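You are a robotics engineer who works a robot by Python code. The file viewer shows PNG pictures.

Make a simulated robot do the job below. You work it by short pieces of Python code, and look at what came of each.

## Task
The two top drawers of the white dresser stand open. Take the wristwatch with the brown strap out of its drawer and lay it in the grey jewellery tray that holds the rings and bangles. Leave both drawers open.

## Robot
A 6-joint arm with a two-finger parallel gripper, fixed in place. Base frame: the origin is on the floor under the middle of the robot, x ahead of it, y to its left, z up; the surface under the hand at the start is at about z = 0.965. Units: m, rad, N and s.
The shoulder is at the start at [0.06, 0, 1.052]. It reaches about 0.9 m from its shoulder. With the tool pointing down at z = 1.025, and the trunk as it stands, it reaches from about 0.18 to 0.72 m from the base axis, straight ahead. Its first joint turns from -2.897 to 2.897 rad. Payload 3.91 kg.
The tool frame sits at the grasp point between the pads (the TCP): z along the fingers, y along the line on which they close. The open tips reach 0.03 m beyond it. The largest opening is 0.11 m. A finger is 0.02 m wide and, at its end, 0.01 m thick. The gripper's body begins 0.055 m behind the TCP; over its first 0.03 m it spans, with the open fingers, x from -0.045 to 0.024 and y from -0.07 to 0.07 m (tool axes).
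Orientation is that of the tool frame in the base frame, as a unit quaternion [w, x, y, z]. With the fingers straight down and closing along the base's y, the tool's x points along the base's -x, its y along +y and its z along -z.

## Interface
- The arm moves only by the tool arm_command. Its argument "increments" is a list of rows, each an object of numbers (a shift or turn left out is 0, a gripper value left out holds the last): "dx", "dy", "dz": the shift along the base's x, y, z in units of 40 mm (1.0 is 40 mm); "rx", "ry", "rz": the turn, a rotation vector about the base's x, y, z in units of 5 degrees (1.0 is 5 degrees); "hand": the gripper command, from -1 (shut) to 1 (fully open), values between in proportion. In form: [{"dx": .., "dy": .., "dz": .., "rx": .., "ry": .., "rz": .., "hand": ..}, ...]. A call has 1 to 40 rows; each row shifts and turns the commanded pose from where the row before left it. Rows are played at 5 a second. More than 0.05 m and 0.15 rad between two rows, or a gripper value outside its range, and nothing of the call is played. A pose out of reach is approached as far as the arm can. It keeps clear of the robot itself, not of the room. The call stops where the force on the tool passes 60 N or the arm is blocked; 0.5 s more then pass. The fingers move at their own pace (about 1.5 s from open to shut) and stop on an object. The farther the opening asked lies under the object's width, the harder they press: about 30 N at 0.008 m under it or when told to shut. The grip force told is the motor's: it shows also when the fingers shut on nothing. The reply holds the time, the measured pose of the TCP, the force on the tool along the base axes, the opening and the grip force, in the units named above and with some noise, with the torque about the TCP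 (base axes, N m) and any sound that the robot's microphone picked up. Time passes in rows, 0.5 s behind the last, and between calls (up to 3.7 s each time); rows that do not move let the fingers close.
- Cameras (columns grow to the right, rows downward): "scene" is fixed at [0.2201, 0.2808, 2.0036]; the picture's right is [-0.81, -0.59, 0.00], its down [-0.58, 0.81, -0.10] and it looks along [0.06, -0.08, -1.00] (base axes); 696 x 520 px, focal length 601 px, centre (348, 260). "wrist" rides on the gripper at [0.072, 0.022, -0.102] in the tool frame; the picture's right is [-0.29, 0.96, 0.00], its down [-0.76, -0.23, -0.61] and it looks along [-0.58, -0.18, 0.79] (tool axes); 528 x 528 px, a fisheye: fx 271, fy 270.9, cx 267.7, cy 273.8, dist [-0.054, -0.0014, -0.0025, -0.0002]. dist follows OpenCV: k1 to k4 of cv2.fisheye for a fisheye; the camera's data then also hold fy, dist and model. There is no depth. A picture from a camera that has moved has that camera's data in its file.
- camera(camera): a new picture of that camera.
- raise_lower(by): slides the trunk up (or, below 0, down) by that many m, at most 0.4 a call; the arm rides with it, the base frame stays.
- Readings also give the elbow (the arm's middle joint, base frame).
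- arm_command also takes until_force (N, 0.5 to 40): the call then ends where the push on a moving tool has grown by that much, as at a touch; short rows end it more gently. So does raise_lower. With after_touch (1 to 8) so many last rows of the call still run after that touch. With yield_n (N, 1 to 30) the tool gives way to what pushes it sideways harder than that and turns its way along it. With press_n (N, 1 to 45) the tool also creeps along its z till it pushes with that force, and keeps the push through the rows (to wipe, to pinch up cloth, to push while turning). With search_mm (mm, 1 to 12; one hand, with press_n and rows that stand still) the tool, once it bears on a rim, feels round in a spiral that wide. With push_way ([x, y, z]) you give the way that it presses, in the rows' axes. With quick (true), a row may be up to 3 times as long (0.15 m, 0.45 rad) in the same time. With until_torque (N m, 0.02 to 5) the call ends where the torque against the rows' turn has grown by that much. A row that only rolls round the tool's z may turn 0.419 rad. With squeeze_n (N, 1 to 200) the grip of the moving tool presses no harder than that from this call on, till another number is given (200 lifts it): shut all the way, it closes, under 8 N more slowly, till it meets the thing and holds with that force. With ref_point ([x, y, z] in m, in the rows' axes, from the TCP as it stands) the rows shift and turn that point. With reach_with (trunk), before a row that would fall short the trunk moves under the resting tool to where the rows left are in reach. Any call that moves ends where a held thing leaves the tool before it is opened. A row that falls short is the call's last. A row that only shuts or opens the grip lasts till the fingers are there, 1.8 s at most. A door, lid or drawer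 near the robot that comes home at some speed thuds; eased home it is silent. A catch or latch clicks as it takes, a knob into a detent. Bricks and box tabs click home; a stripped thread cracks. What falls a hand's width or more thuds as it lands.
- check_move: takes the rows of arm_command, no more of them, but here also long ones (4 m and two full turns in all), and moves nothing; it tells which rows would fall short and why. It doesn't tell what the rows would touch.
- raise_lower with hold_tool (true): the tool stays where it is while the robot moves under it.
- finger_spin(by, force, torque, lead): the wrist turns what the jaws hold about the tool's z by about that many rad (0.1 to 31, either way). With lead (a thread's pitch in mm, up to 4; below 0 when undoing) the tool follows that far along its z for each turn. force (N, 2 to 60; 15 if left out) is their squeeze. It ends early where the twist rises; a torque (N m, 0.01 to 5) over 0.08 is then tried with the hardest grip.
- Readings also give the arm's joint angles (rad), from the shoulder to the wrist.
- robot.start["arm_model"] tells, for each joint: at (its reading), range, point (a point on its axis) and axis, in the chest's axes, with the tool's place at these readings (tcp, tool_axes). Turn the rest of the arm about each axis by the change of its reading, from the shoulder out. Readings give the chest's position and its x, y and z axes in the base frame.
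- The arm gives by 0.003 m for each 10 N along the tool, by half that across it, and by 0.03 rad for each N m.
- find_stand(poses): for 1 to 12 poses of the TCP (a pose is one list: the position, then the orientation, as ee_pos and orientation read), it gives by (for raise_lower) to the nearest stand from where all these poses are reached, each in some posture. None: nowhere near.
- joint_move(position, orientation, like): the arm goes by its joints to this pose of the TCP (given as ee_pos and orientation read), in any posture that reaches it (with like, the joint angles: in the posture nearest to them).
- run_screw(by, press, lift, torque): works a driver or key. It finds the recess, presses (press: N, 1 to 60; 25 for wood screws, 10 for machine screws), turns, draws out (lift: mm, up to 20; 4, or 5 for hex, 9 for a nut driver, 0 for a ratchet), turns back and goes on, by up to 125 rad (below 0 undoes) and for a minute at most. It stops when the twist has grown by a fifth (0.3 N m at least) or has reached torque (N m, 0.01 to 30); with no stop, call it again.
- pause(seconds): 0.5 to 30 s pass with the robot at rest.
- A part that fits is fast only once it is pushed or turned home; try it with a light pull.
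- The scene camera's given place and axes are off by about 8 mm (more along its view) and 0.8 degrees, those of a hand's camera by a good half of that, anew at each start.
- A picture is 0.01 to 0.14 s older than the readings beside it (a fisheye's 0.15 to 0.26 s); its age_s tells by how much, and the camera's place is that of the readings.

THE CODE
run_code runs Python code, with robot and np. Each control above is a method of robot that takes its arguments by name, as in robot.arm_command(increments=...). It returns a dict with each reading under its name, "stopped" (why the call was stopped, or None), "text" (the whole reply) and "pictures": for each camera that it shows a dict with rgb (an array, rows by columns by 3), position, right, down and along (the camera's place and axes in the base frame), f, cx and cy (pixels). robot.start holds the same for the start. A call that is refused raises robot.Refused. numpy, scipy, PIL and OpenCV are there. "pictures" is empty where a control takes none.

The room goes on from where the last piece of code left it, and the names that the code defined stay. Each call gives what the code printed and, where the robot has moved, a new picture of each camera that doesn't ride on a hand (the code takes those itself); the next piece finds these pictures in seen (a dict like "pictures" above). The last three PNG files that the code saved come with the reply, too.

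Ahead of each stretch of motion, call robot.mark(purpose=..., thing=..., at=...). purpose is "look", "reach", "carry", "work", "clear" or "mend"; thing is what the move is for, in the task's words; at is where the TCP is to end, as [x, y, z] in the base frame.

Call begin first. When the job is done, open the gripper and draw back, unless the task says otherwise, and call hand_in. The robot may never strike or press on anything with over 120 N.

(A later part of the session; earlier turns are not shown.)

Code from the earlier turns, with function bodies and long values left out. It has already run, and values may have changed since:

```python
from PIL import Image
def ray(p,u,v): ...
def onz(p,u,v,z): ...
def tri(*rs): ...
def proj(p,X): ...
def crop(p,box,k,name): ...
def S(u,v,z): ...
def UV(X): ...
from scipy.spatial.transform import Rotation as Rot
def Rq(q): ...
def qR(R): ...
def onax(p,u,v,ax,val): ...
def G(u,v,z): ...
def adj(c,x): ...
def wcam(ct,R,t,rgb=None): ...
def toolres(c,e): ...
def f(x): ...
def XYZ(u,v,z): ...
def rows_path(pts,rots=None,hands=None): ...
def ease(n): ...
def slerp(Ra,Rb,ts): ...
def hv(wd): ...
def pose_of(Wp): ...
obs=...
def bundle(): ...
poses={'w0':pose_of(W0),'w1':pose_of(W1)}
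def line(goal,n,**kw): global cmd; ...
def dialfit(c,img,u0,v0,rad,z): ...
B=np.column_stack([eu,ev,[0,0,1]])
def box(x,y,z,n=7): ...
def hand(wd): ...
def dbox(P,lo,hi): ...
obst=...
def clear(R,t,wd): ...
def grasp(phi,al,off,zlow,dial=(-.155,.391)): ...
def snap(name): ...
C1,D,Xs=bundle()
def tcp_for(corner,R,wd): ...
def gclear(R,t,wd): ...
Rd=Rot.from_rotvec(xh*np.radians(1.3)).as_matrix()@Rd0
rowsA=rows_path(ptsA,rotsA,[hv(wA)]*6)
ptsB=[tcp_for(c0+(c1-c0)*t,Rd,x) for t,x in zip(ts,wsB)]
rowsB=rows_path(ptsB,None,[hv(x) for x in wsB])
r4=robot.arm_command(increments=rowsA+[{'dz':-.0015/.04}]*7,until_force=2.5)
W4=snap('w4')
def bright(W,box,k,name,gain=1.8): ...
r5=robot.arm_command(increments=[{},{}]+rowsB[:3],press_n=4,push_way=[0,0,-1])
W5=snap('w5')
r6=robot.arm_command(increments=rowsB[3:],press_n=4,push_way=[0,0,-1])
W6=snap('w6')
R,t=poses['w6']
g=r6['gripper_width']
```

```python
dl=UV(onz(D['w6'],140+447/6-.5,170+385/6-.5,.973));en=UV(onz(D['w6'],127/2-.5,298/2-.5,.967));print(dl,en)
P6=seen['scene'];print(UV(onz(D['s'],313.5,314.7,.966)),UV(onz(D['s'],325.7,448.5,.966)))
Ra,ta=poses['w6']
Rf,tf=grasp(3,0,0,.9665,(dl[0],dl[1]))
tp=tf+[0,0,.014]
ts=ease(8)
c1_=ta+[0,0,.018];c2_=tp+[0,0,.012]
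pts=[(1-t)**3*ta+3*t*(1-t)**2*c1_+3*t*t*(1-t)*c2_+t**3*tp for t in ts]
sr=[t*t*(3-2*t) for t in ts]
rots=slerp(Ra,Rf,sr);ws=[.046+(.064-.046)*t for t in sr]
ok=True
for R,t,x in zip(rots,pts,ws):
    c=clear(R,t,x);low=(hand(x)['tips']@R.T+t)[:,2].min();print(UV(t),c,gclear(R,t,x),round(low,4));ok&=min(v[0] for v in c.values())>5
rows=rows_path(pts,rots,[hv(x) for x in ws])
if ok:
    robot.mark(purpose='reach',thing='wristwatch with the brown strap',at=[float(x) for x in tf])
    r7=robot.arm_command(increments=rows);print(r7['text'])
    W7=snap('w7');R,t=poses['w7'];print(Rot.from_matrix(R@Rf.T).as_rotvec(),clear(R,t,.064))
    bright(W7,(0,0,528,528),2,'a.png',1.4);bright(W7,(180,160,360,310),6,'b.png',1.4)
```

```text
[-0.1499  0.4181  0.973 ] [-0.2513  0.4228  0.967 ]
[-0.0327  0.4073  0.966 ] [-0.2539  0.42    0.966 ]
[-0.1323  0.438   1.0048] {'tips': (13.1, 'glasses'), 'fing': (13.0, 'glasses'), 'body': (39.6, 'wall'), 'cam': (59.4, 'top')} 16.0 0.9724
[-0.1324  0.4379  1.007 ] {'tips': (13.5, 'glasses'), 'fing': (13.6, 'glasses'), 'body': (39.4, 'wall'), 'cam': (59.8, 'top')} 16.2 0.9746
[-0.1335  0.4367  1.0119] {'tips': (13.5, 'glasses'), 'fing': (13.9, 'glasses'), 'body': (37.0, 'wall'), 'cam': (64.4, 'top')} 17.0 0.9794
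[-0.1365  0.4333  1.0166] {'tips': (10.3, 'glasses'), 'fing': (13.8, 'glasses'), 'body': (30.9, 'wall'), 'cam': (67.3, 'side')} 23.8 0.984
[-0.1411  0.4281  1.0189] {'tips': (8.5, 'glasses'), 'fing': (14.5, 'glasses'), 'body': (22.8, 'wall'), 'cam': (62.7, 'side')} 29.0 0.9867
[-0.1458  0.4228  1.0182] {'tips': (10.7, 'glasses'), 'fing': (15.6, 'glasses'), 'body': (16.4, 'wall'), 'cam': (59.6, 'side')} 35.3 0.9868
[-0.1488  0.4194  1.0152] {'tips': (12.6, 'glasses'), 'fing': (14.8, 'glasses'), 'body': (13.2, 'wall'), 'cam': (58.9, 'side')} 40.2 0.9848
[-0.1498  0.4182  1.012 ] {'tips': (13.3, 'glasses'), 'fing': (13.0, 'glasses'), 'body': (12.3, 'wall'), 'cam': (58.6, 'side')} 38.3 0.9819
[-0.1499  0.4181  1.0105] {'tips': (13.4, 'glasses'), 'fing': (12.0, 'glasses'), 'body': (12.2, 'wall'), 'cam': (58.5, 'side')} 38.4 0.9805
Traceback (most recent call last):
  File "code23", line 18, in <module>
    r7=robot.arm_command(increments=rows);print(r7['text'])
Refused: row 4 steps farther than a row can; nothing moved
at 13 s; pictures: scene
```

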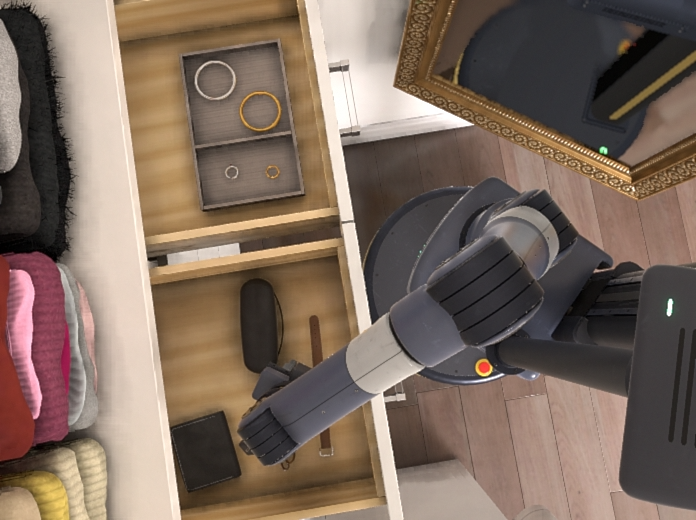

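```python
ts=ease(10)
pts=[(1-t)**3*ta+3*t*(1-t)**2*c1_+3*t*t*(1-t)*c2_+t**3*tp for t in ts]
sr=[t*t*(3-2*t) for t in ts]
rots=slerp(Ra,Rf,sr);ws=[.046+(.064-.046)*t for t in sr]
rows=rows_path(pts,rots,[hv(x) for x in ws])
print(max(np.radians(5*np.linalg.norm([r['rx'],r['ry'],r['rz']])) for r in rows))
r7=robot.arm_command(increments=rows);print(r7['text'])
W7=snap('w7');R,t=poses['w7'];print(Rot.from_matrix(R@Rf.T).as_rotvec(),clear(R,t,.064))
bright(W7,(0,0,528,528),2,'a.png',1.4);bright(W7,(180,160,360,310),6,'b.png',1.4)
```

```text
0.1316730294435806
t: 15.2
ee_pos: [0.1914, 0.4007, 1.01]
orientation: [-0.002, 0.41, 0.912, -0.001]
contact_force: [-0.3, -0.6, -0.3]
ft_torque: [0.03, 0.0, -0.02]
gripper_width: 0.0645
finger_force: 0.1
joint angles: [-1.251, 0.454, 0.0, 1.58, 0.005, 1.108, 2.093]
elbow: [0.1022, 0.1246, 1.39]
joints allow a turn about the tool's z of: [0.873, -5.061]
trunk travel left (down, up): [-0.492, 0.098]
chest position: [0.0003, 0.0011, 1.0516]
chest axes: [[1.0, 0.0, 0.0], [0.0, 1.0, -0.0013], [0.0, 0.0013, 1.0]]
w7 [-0.1499  0.4174  1.0099]
[ 0.0009  0.0054 -0.0036] {'tips': (14.1, 'glasses'), 'fing': (11.9, 'glasses'), 'body': (11.7, 'wall'), 'cam': (58.9, 'side')}
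at 15 s; pictures: scene, a.png, b.png
```

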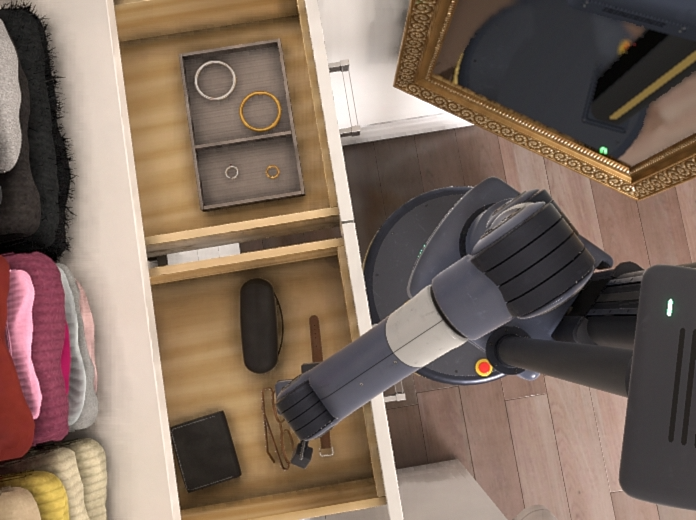

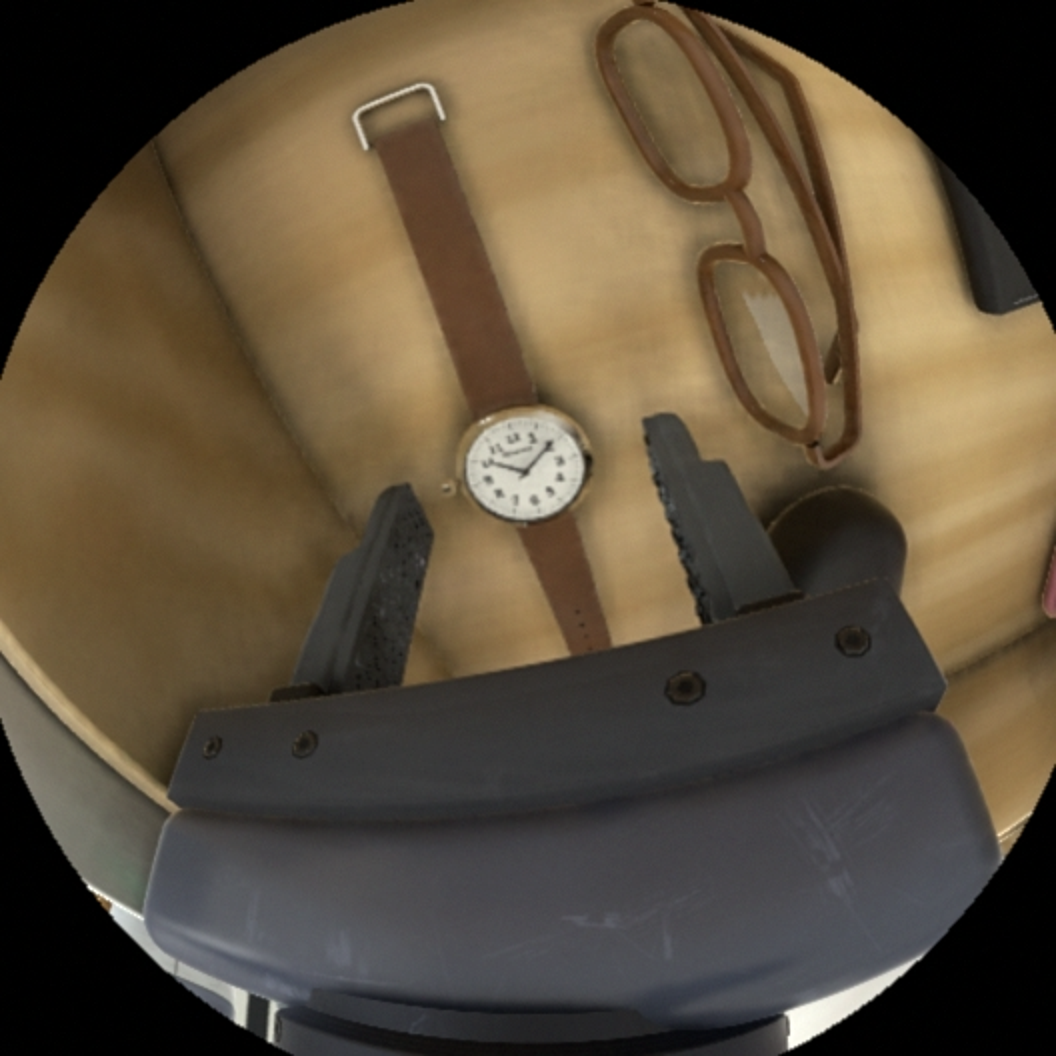

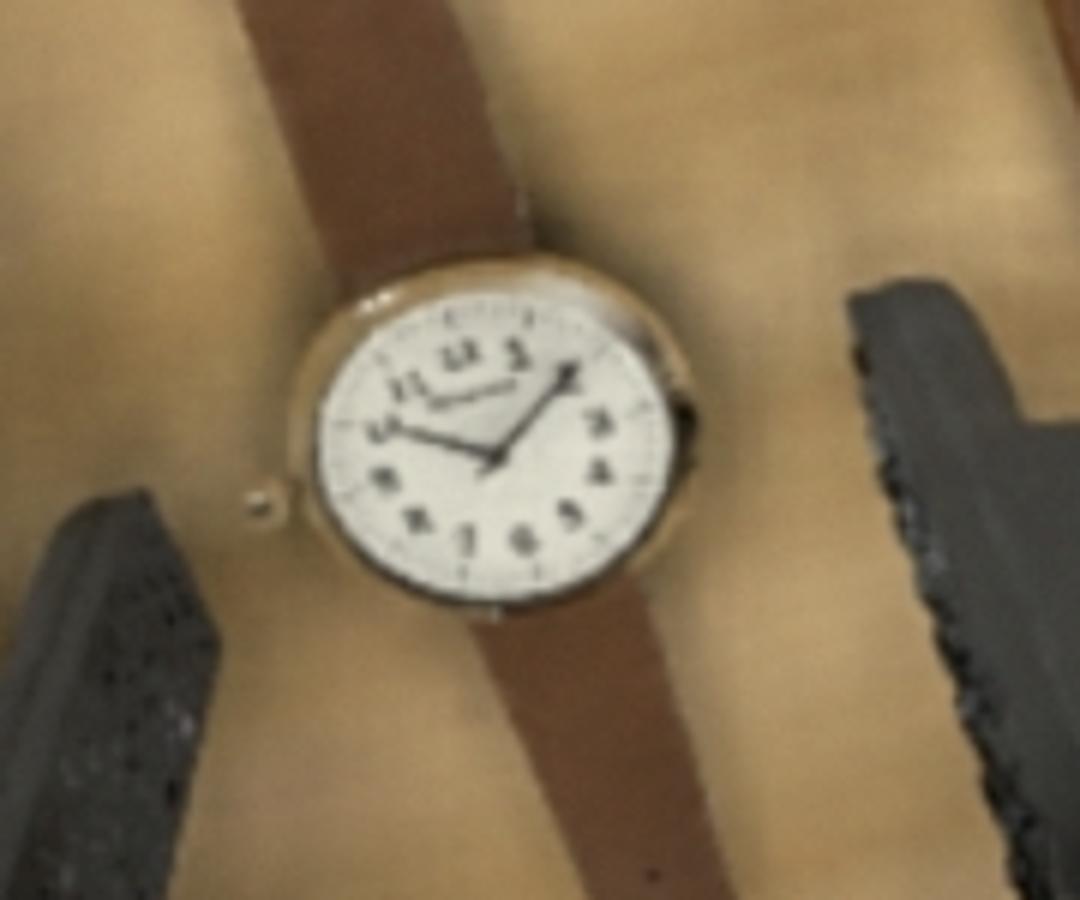

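```python
R,t=poses['w7']
X=onz(D['w7'],180+494/6-.5,160+452/6-.5,.9735);print(UV(X),R.T@(X-t))
goal=np.array([X[0],X[1],.9962])
assert np.linalg.norm((goal-t)[:2])<.006
pts=[t+(goal-t)*k for k in (0,.3,.6,.8,.92,1)]
r8=robot.arm_command(increments=rows_path(pts),until_force=2.5);print(r8['text'])
W8=snap('w8')
if poses['w8'][1][2]<.9995:
    r9=robot.arm_command(increments=[{'hand':-1},{}],squeeze_n=20);print(r9['text'])
    W9=snap('w9');bright(W9,(0,0,528,528),2,'a.png',1.4);bright(W9,(180,160,360,310),6,'b.png',1.4)
def SS(u,v,z): return UV(onz(D['s'],160+u/6-.5,20+v/6-.5,z))
for n,a in {'in1':(135,220,.99),'in2':(705,133,.99),'in3':(845,1020,.99),'in4':(262,1115,.99),'div1':(212,762,.985),'div2':(785,675,.985),'silver':(333,361,.972),'silver e':(458,361,.972),'gold':(602,547,.972),'gold e':(729,547,.972),'r1':(431,914,.972),'r2':(676,912,.972)}.items():print(n,SS(*a))
```

```text
[-0.1501  0.4154  0.9735] [-0.0001 -0.0019  0.0364]
t: 16.4
ee_pos: [0.1894, 0.399, 0.9962]
orientation: [-0.002, 0.41, 0.912, -0.001]
contact_force: [-0.9, 0.3, 0.3]
ft_torque: [0.0, -0.03, 0.01]
gripper_width: 0.0645
finger_force: 0.2
joint angles: [-1.253, 0.469, 0.0, 1.604, 0.005, 1.066, 2.096]
elbow: [0.104, 0.13, 1.3876]
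joints allow a turn about the tool's z of: [0.873, -5.061]
trunk travel left (down, up): [-0.492, 0.098]
chest position: [0.0003, 0.0011, 1.0516]
chest axes: [[1.0, 0.0, 0.0], [0.0, 1.0, -0.0013], [0.0, 0.0013, 1.0]]
w8 [-0.1508  0.4135  0.997 ]
t: 18.0
ee_pos: [0.1895, 0.3987, 0.9964]
orientation: [-0.003, 0.409, 0.912, 0.003]
contact_force: [0.4, 0.3, 1.6]
mean force: [-0.06, -0.07, 0.21]
ft_torque: [0.02, 0.0, 0.03]
gripper_width: 0.0386
finger_force: 17.5
joint angles: [-1.253, 0.464, 0.0, 1.609, 0.005, 1.059, 2.096]
elbow: [0.1049, 0.1303, 1.3896]
joints allow a turn about the tool's z of: [0.873, -5.061]
trunk travel left (down, up): [-0.492, 0.098]
chest position: [0.0003, 0.0011, 1.0517]
chest axes: [[1.0, 0.0, 0.0], [0.0, 1.0, -0.0013], [0.0, 0.0013, 1.0]]
w9 [-0.1479  0.4154  0.998 ]
in1 [0.4397 0.5639 0.99  ]
in2 [0.4408 0.3988 0.99  ]
in3 [0.178  0.3969 0.99  ]
in4 [0.1762 0.562  0.99  ]
div1 [0.2802 0.5637 0.985 ]
div2 [0.2806 0.3994 0.985 ]
silver [0.3975 0.5163 0.972 ]
silver e [0.392  0.4804 0.972 ]
gold [0.3305 0.4468 0.972 ]
gold e [0.3249 0.4105 0.972 ]
r1 [0.2307 0.5103 0.972 ]
r2 [0.2206 0.4409 0.972 ]
at 18 s; pictures: scene, a.png, b.png
```

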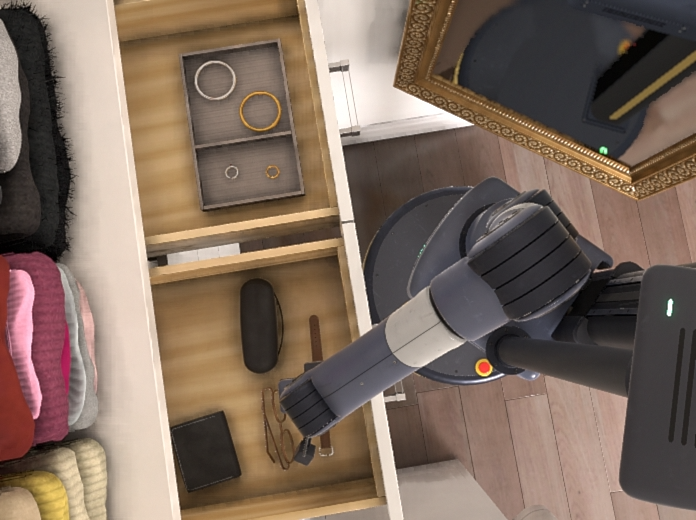

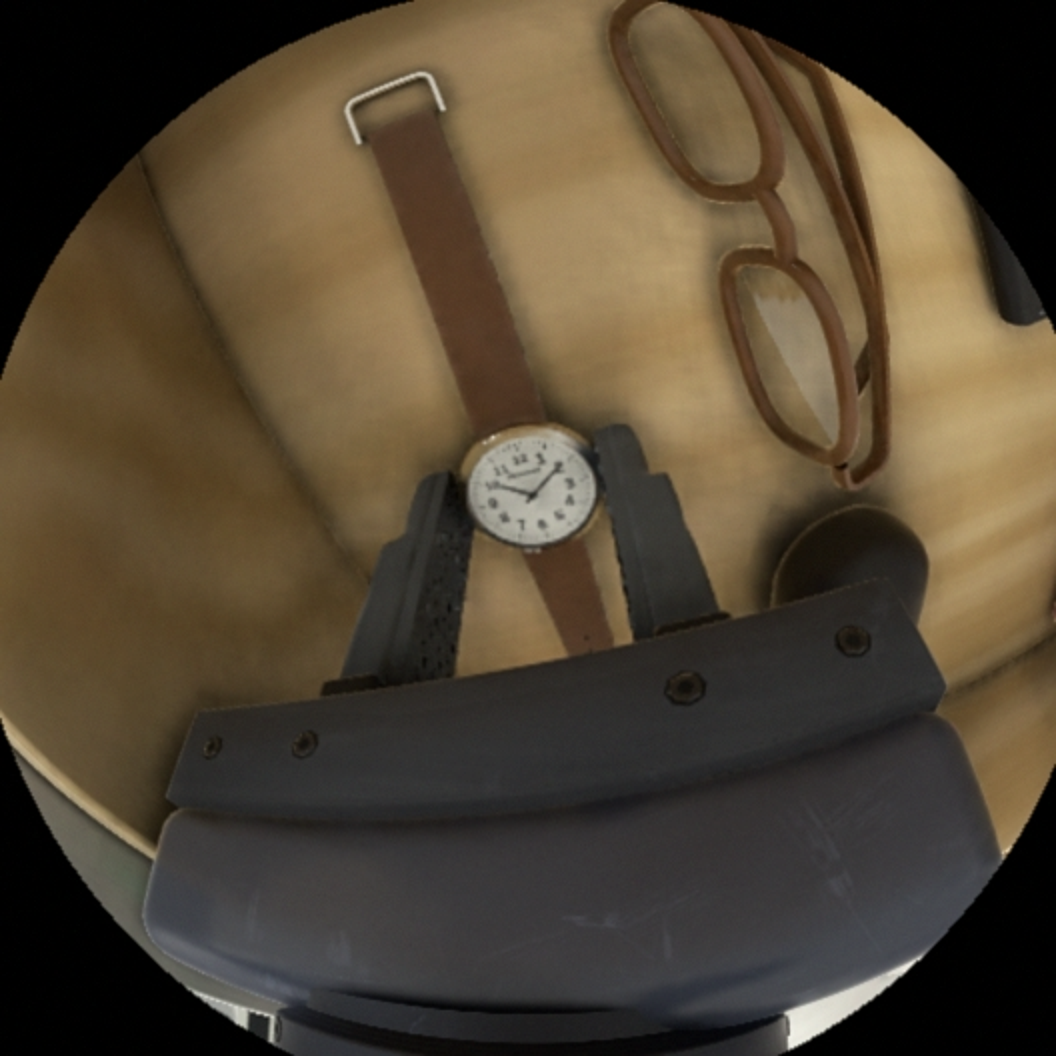

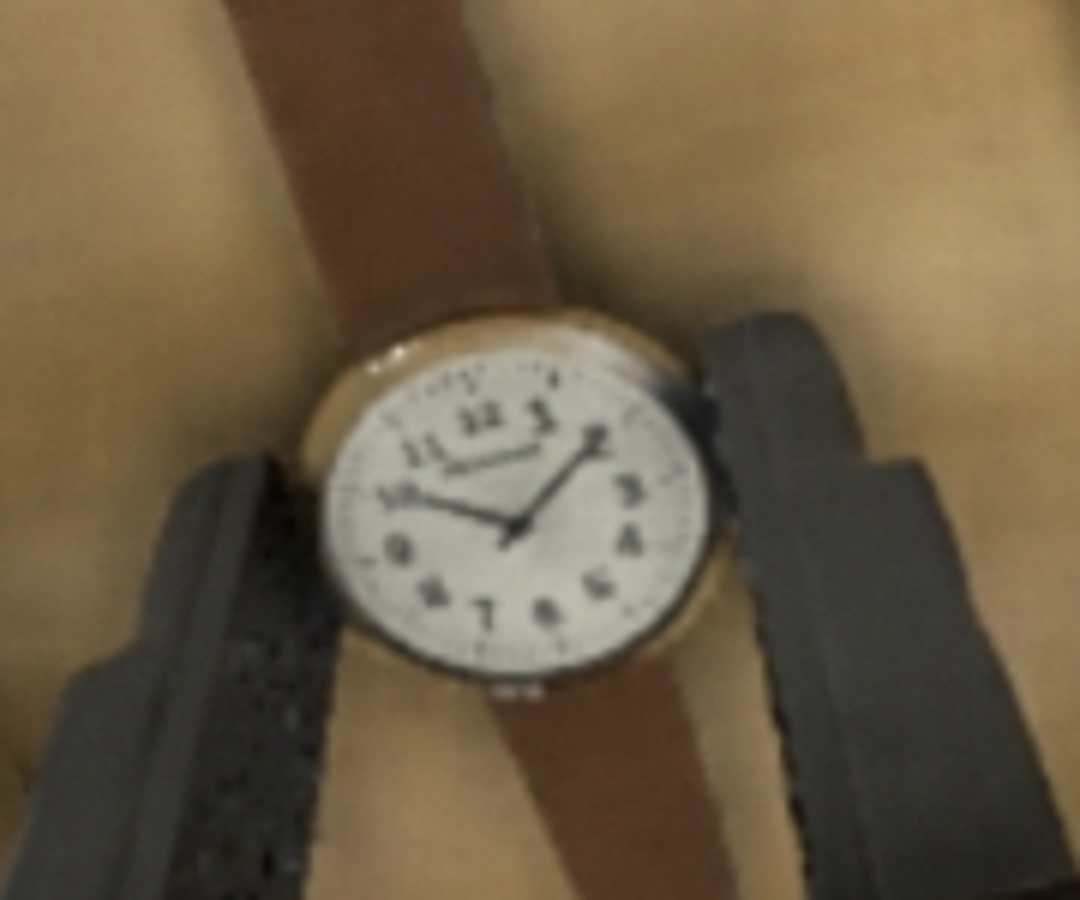

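```python
robot.mark(purpose='carry',thing='wristwatch with the brown strap',at=[float(x) for x in XYZ(.318,.498,1.012)])
t=np.array(r9['ee_pos']);goal=XYZ(-.14,.43,1.13)
ts=ease(7);cc=t+[0,0,.09]
pts=[(1-k)**2*t+2*k*(1-k)*cc+k*k*goal for k in ts]
r10=robot.arm_command(increments=rows_path(pts));print(r10['text'])
W10=snap('w10');bright(W10,(0,0,528,528),2,'a.png',1.3)
```

```text
t: 19.8
ee_pos: [0.2053, 0.4018, 1.1295]
orientation: [-0.003, 0.409, 0.912, 0.002]
contact_force: [0.0, 1.2, -0.9]
ft_torque: [0.0, 0.01, -0.03]
gripper_width: 0.0386
finger_force: 17.2
joint angles: [-1.222, 0.346, 0.0, 1.342, 0.005, 1.449, 2.066]
elbow: [0.0949, 0.0889, 1.4053]
joints allow a turn about the tool's z of: [0.873, -5.061]
trunk travel left (down, up): [-0.492, 0.098]
chest position: [0.0003, 0.001, 1.0516]
chest axes: [[1.0, 0.0, 0.0], [0.0, 1.0, -0.0013], [0.0, 0.0013, 1.0]]
w10 [-0.1409  0.4284  1.1309]
at 20 s; pictures: scene, a.png
```

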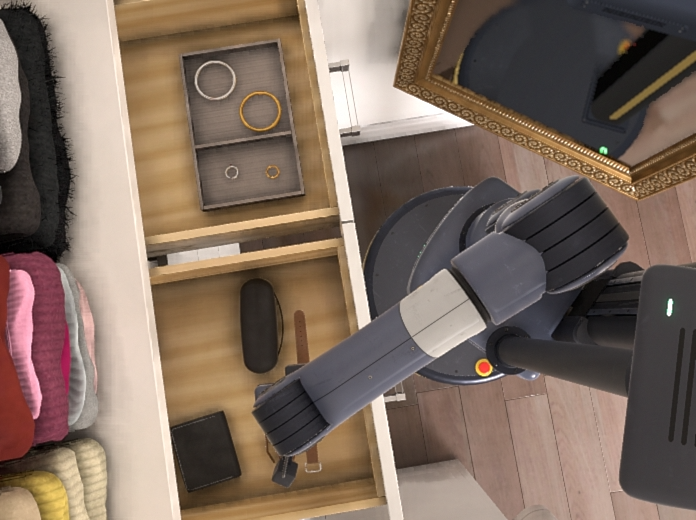

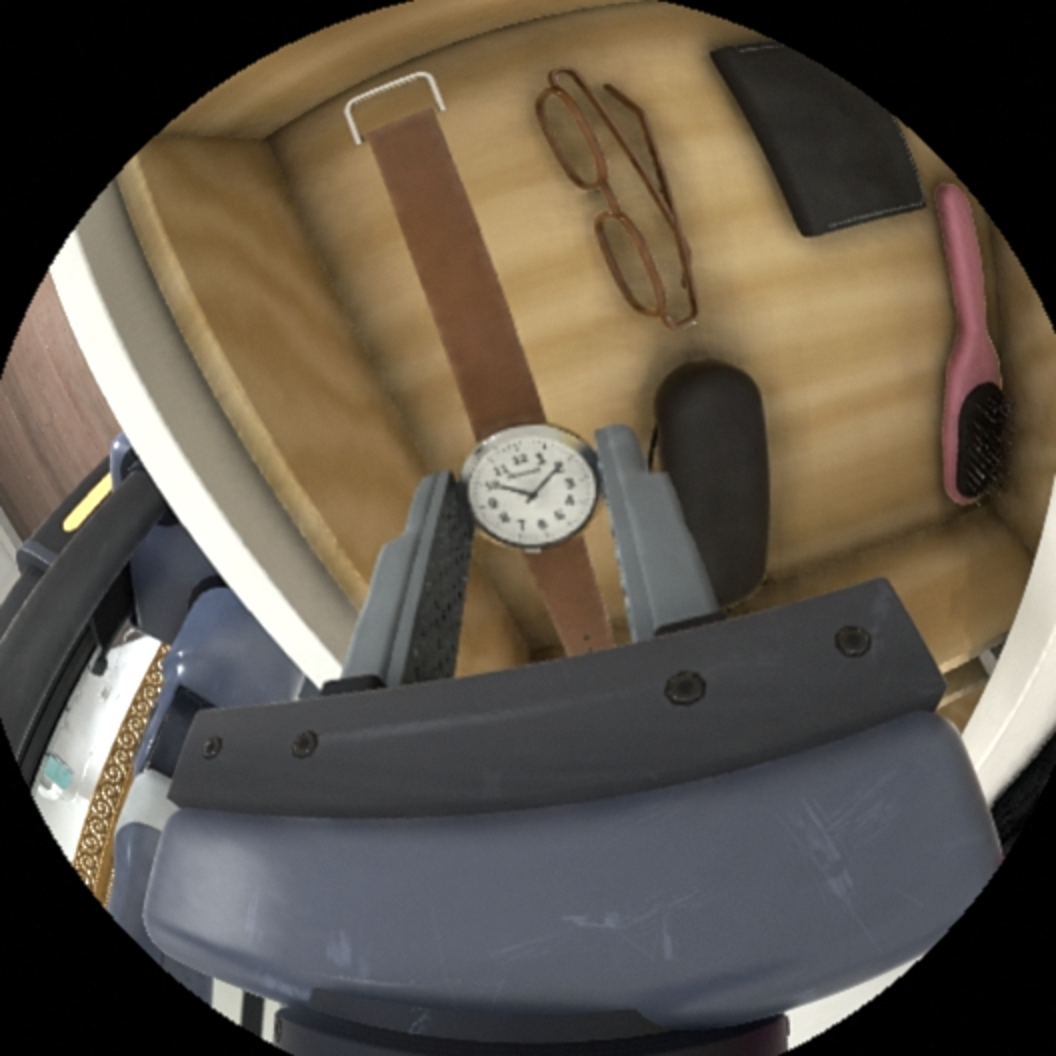

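```python
from scipy.interpolate import PchipInterpolator
Ra,ta=poses['w10']
way=np.array([ta,XYZ(-.09,.44,1.157),XYZ(0,.455,1.165),XYZ(.2,.485,1.165),XYZ(.285,.496,1.148),XYZ(.316,.499,1.10)])
d=np.r_[0,np.cumsum(np.linalg.norm(np.diff(way,axis=0),axis=1))];sp=PchipInterpolator(d/d[-1],way)
ts=ease(17);pts=list(sp(ts));Rp,_=grasp(20,0,0,0);rots=slerp(Ra,Rp,ts)
wp=box((-.118,.118),(-.02,.02),(.022,.034),15)
for R,t in zip(rots,pts):
    Q=(wp@R.T+t)@B;print(UV(t),min(v for v in clear(R,t,.039).values()),min((round(dbox(Q,*b)*1000),n) for n,b in obst.items()))
rows=rows_path(pts,rots)
ck=robot.check_move(increments=rows+[{'dz':-2.4}])['text'];print(ck)
if 'every row is in reach' in ck:
    r11=robot.arm_command(increments=rows);print(r11['text'])
    W11=snap('w11');bright(W11,(0,0,528,528),2,'a.png',1.3);bright(W11,(110,30,410,330),4,'b.png',1.5)
```

```text
[-0.1409  0.4284  1.1309] (53.4, 'wall') (49, 'side')
[-0.1368  0.4294  1.1338] (55.5, 'wall') (53, 'side')
[-0.1249  0.4323  1.1419] (61.3, 'front') (61, 'wall')
[-0.1058  0.4367  1.1522] (66.8, 'front') (53, 'mid')
[-0.0796  0.442   1.1587] (73.4, 'front') (39, 'mid')
[-0.0463  0.4477  1.1627] (79.9, 'front') (38, 'mid')
[-0.0079  0.4537  1.1649] (68.7, 'mid') (40, 'mid')
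[0.0329 0.4602 1.165 ] (46.2, 'mid') (41, 'mid')
[0.0758 0.4668 1.165 ] (45.0, 'mid') (41, 'mid')
[0.1192 0.4734 1.165 ] (45.0, 'mid') (41, 'mid')
[0.1619 0.4796 1.165 ] (47.5, 'mid') (41, 'mid')
[0.2026 0.4854 1.165 ] (71.2, 'mid') (41, 'mid')
[0.2429 0.4908 1.1607] (83.1, 'top') (37, 'mid')
[0.2756 0.4949 1.1519] (74.1, 'top') (39, 'mid')
[0.2955 0.4971 1.1394] (65.0, 'top') (50, 'mid')
[0.3077 0.4983 1.1203] (55.9, 'top') (56, 'top')
[0.3141 0.4989 1.1054] (47.8, 'top') (55, 'top')
[0.316 0.499 1.1  ] (44.3, 'top') (55, 'top')
every row is in reach
t: 24.3
ee_pos: [0.5767, 0.1283, 1.1006]
orientation: [0.001, 0.54, 0.842, -0.001]
contact_force: [-0.1, 1.1, -0.2]
ft_torque: [-0.03, 0.01, -0.03]
gripper_width: 0.0386
finger_force: 17.5
joint angles: [-0.243, 0.656, 0.0, 0.984, -0.002, 1.501, 1.382]
elbow: [0.2525, 0.0458, 1.3574]
joints allow a turn about the tool's z of: [1.571, -4.363]
trunk travel left (down, up): [-0.492, 0.098]
chest position: [-0.0001, 0.0001, 1.0532]
chest axes: [[1.0, 0.0, -0.0009], [0.0, 1.0, -0.0008], [0.0009, 0.0008, 1.0]]
w11 [0.3149 0.5001 1.1006]
at 24 s; pictures: scene, a.png, b.png
```

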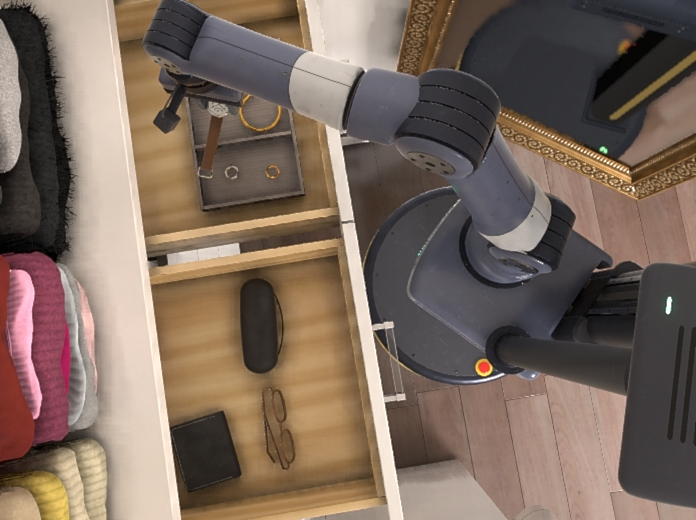

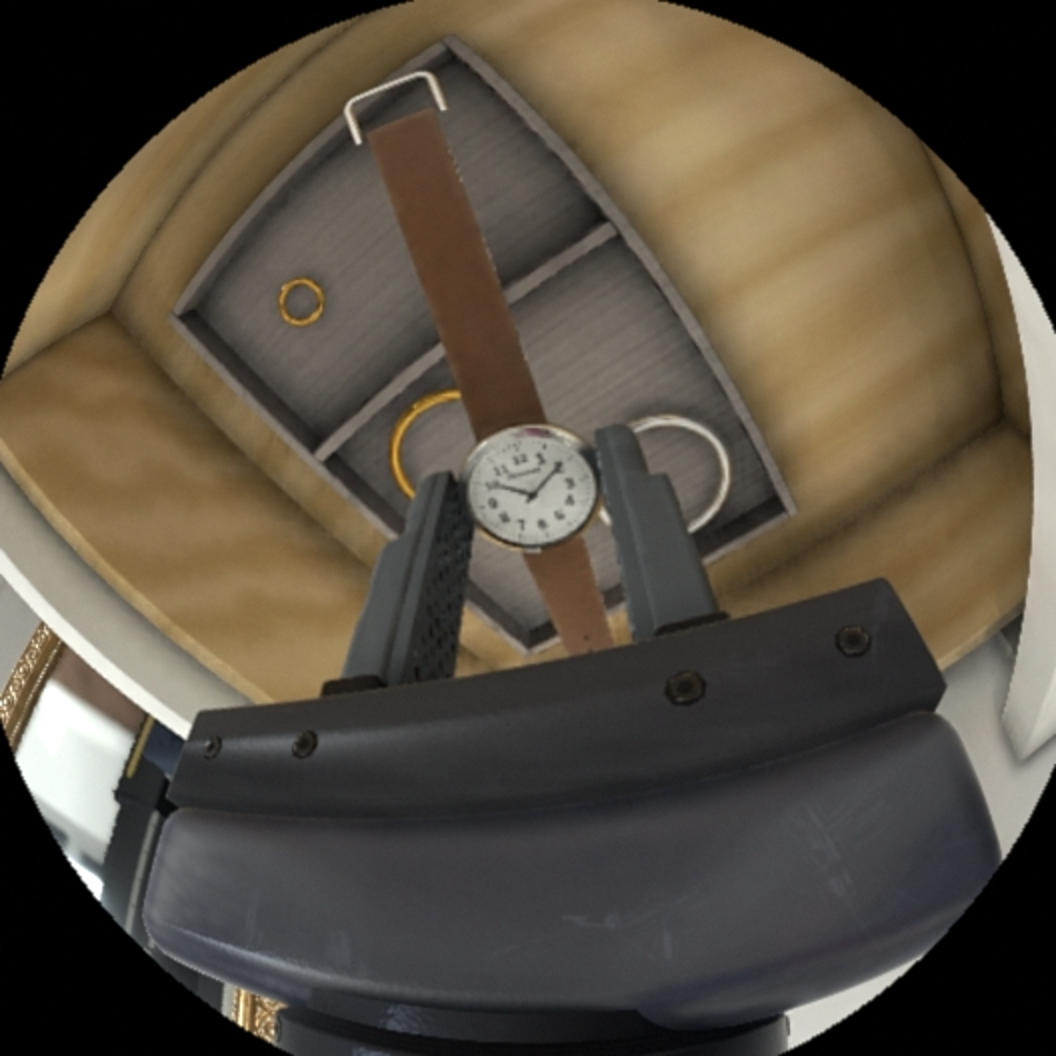

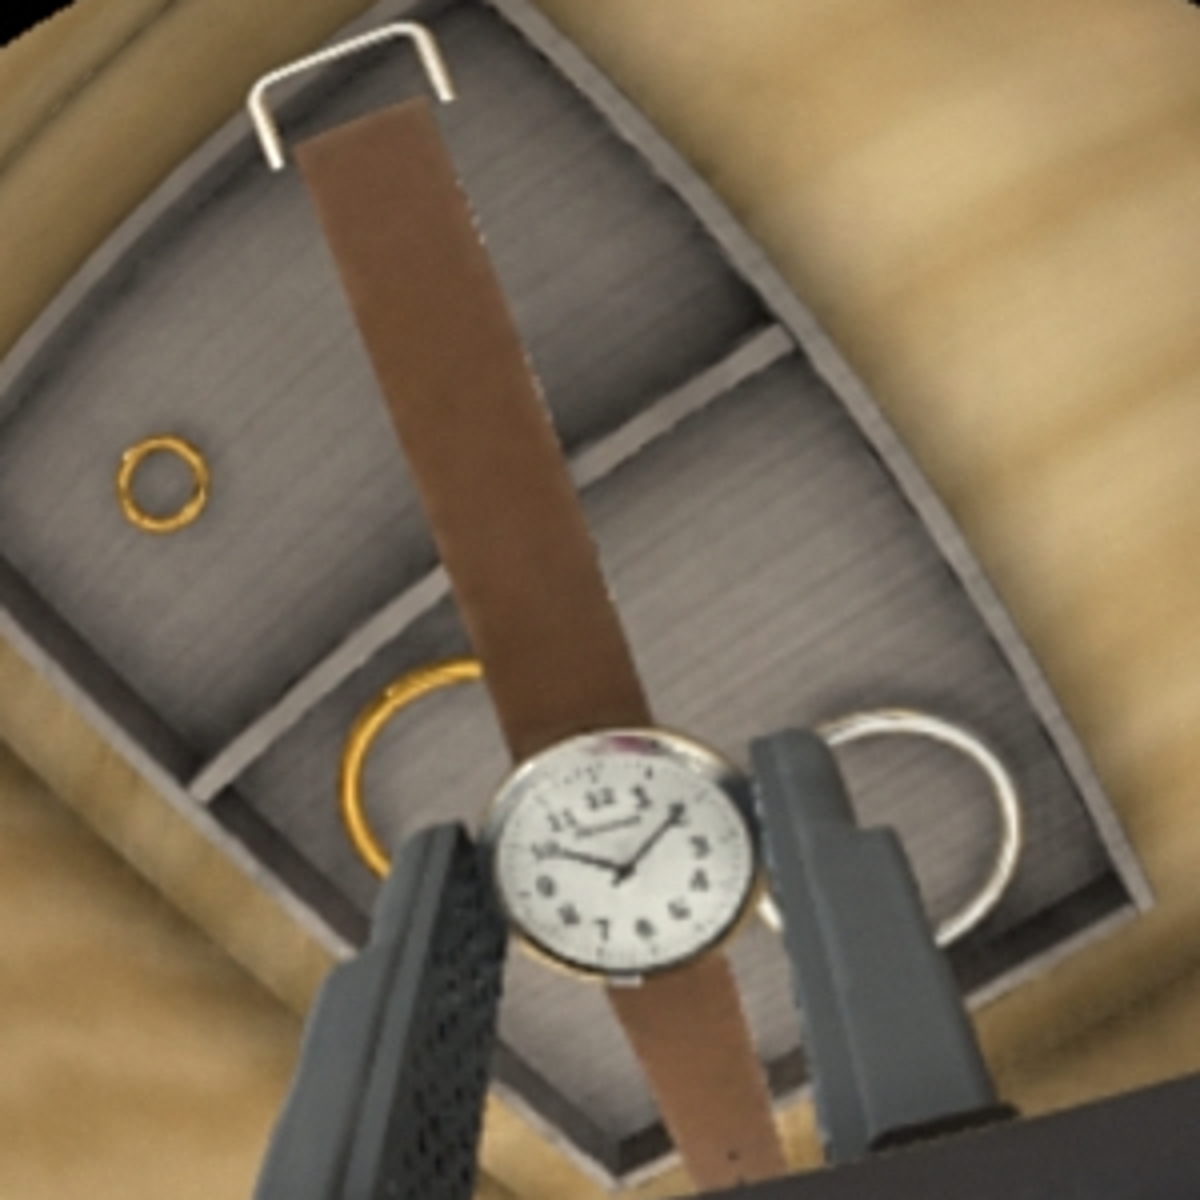

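```python
def sT(u,v):return(160+u/6,20+v/6)
def wT(u,v):return(110+u/4,30+v/4)
obs.update({'t1':{'s':sT(115,204),'w11':wT(1153,909)},'t2':{'s':sT(721,111),'w11':wT(612,1194)},'t3':{'s':sT(866,1038),'w11':(170/2,317/2)},'t4':{'s':sT(246,1138),'w11':(450/2,33/2)},
'd1':{'s':sT(212,763),'w11':wT(788,337)},'d2':{'s':sT(785,675),'w11':wT(199,795)},'r2':{'s':sT(676,912),'w11':wT(163,485)},
'fl2':{'s':(597/2,32/2)}})
obs.pop('fl2')
C1,D,Xs=bundle()
bright(W11,(75,130,195,250),9,'a.png',2);bright(W11,(320,190,420,290),10,'b.png',2)
print('floor corner',UV(onz(D['w11'],110/2-.5,312/2-.5,.965)))
for n,(u,v),z in [('dial',(626,855),.0235),('end',(362,124),.029),('buckle',(335,48),.029),('far',(738,1185),.029)]:print(n,onax(C1,*(np.array(wT(u,v))-.5),2,z))
```

```text
[-0.0006  0.0009  0.0051 -0.0002 -0.0054 -0.003   0.022   0.0459  0.0251
 -0.0621  0.0001  0.0057 -0.0133 -0.0052  0.0056  0.002 ] rms 0.758056509503974 4.059166696135549
dial [-0.1737  0.4096  0.9698] [0.0006 0.0006 0.0017]
tip [-0.0574  0.414   0.9642] [0.0008 0.0007 0.0017]
end [-0.2773  0.4048  0.9655] [0.0008 0.0007 0.0024]
wal1 [-0.1657  0.5791  0.9727] [0.001  0.0008 0.0021]
wal2 [-0.2723  0.5647  0.9726] [0.001  0.0019 0.0039]
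floorFL [-0.3108  0.3504  0.9664] [0.001  0.0006 0.0013]
boxFL [-0.3109  0.3493  1.0753] [0.0012 0.0006 0.0017]
gapout [0.0947 0.3201 1.1061] [0.0014 0.0011 0.0024]
gapin [0.0951 0.3393 1.105 ] [0.0015 0.0011 0.0024]
sideA [0.0634 0.3445 1.0799] [0.0034 0.002  0.0046]
ring1 [0.2334 0.5101 0.9684] [0.0017 0.001  0.0032]
dialN [-0.1304  0.3686  0.97  ] [0.0005 0.0012 0.0012]
tipN [-0.0134  0.3628  0.9648] [0.0006 0.001  0.0011]
t1 [0.4485 0.5688 0.9882] [0.0024 0.0019 0.0036]
t2 [0.4514 0.3922 0.9837] [0.0008 0.0018 0.002 ]
t3 [0.1745 0.3916 0.9833] [0.0009 0.0007 0.0015]
t4 [0.1725 0.5686 0.9864] [0.0006 0.0008 0.0021]
d1 [0.2828 0.5638 0.9821] [0.0011 0.0006 0.0054]
d2 [0.283  0.3984 0.9847] [0.0007 0.0009 0.0017]
r2 [0.223  0.4402 0.9698] [0.0008 0.0007 0.0019]
floor corner [0.1268 0.3495 0.965 ]
dial [0.0014 0.0011 0.0235]
end [0.1021 0.0007 0.029 ]
buckle [0.1142 0.0009 0.029 ]
far [-0.0721 -0.0007  0.029 ]
at 24 s; pictures: a.png, b.png
```

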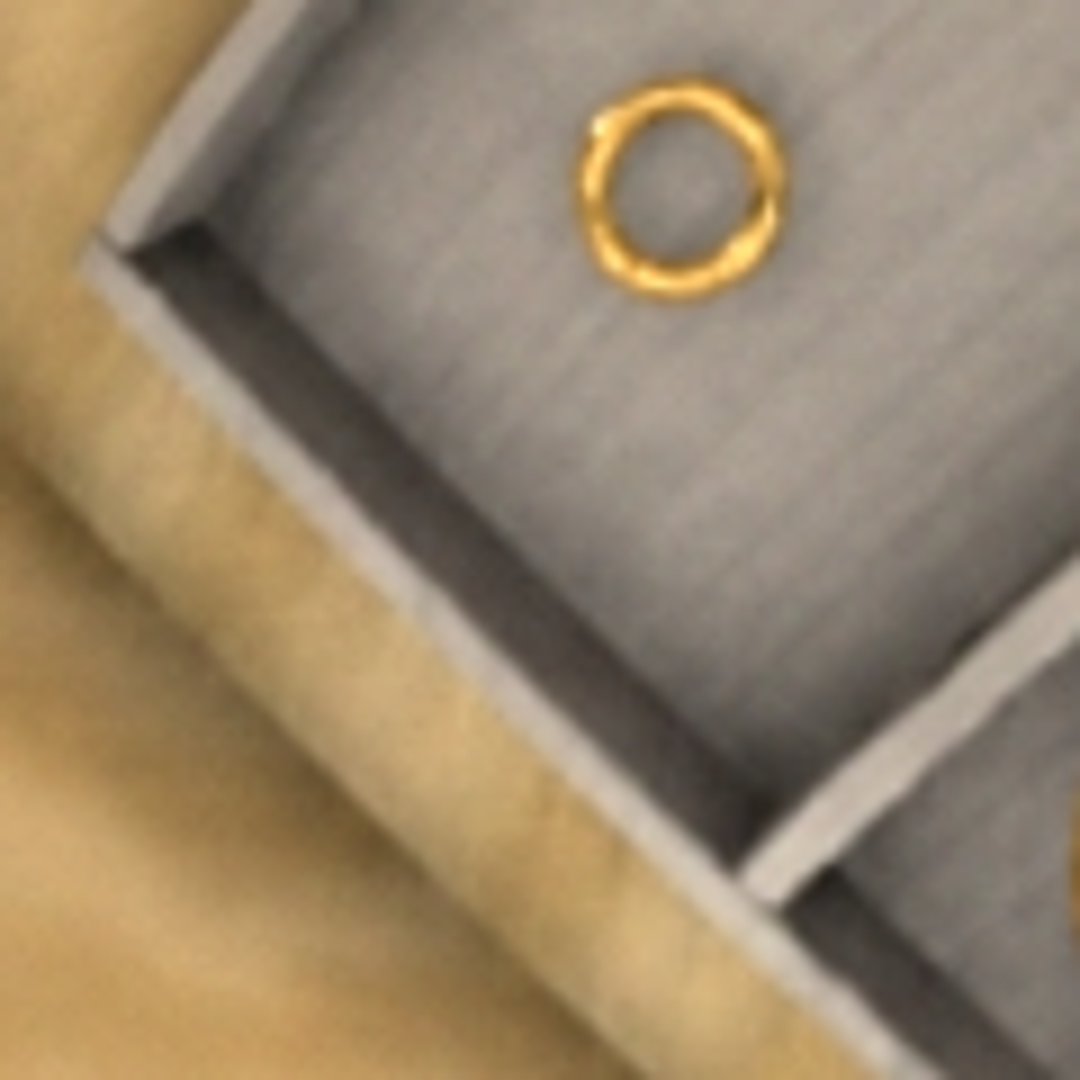

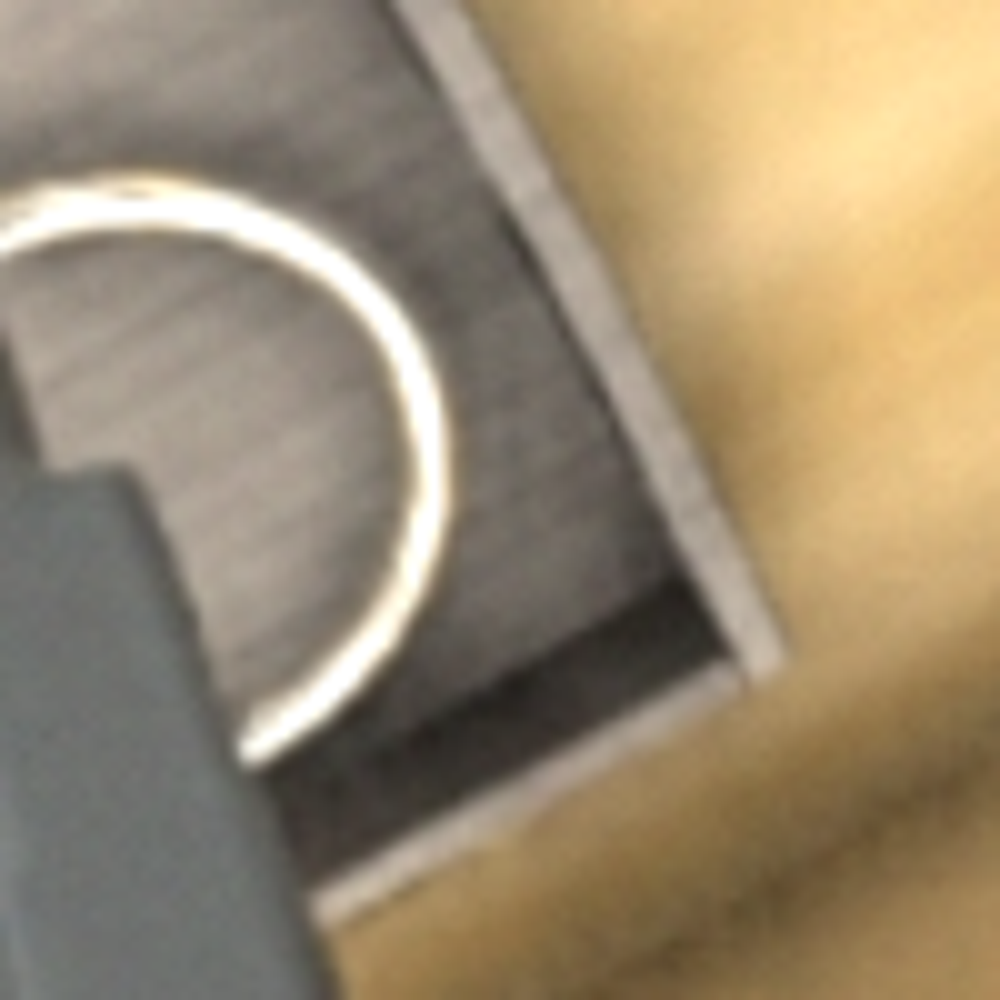

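```python
top=onz(D['w11'],75+128/9-.5,130+252/9-.5,.985);o_,d_=ray(D['w11'],75+200/9-.5,130+220/9-.5);print(UV(top),UV(tri((o_,d_),(top,np.array([0,0,1.])))[0]))
top=onz(D['w11'],320+732/10-.5,190+655/10-.5,.985);o_,d_=ray(D['w11'],320+680/10-.5,190+575/10-.5);print(UV(top),UV(tri((o_,d_),(top,np.array([0,0,1.])))[0]))
Ra,ta=poses['w11']
Rp,_=grasp(31,-5.5,0,0)
tfin=XYZ(.334,.487,.980)-Rp@np.array([0.001,0,.0318])
def wpts(R,t): return {n:UV(t+R@np.array(x)) for n,x in {'tip':(-.116,-.001,.0318),'dial':(.001,0,.0318),'buckle':(.115,0,.0318)}.items()}
print(UV(tfin),wpts(Rp,tfin),clear(Rp,tfin,.056))
goal=tfin+[0,0,.022]
ts=ease(7);cc=np.array([goal[0],goal[1],ta[2]-.025])
pts=[(1-k)**2*ta+2*k*(1-k)*cc+k*k*goal for k in ts]
robot.mark(purpose='carry',thing='wristwatch with the brown strap',at=[float(x) for x in tfin])
r12=robot.arm_command(increments=rows_path(pts,slerp(Ra,Rp,ts)));print(r12['text'])
W12=snap('w12');print(wpts(*poses['w12']))
for n in('t1','t2','t3','t4','d1','d2','r2'):print(n,2*(proj(D['w12'],Xs[n])+.5))
bright(W12,(0,0,528,528),2,'a.png',1.4)
crop(robot.camera(camera='scene')['pictures']['scene'],(160,20,330,230),6,'b.png')
```

```text
[0.1789 0.3969 0.985 ] [0.1792 0.3967 0.9705]
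[0.4457 0.5649 0.985 ] [0.4457 0.5648 0.9696]
[0.3375 0.4849 1.0116] {'tip': array([0.4333, 0.4262, 0.9688]), 'dial': array([0.334, 0.487, 0.98 ]), 'buckle': array([0.2367, 0.5454, 0.9909])} {'tips': (97.5, 'wall'), 'fing': (87.3, 'top'), 'body': (71.4, 'top'), 'cam': (41.4, 'top')}
t: 26.1
ee_pos: [0.5834, 0.1012, 1.0319]
orientation: [-0.037, 0.615, 0.787, 0.032]
contact_force: [-0.3, -0.1, 0.6]
ft_torque: [0.0, 0.02, -0.01]
gripper_width: 0.0386
finger_force: 17.6
joint angles: [-0.152, 0.707, 0.0, 1.112, 0.101, 1.328, 1.45]
elbow: [0.2742, 0.032, 1.3474]
joints allow a turn about the tool's z of: [1.396, -4.363]
trunk travel left (down, up): [-0.492, 0.098]
chest position: [-0.0, 0.0, 1.0532]
chest axes: [[1.0, 0.0, -0.0009], [0.0, 1.0, -0.0007], [0.0009, 0.0007, 1.0]]
w12 [0.3395 0.4847 1.0328]
{'tip': array([0.4357, 0.4266, 0.9898]), 'dial': array([0.3361, 0.4869, 1.0013]), 'buckle': array([0.2385, 0.5449, 1.0124])}
t1 [901.6694 515.2314]
t2 [577.4467 750.9551]
t3 [ 82.7095 388.5251]
t4 [322.6959  -8.3861]
d1 [578.1366 149.6663]
d2 [263.1076 533.1516]
r2 [212.3962 341.4433]
at 26 s; pictures: scene, a.png, b.png
```

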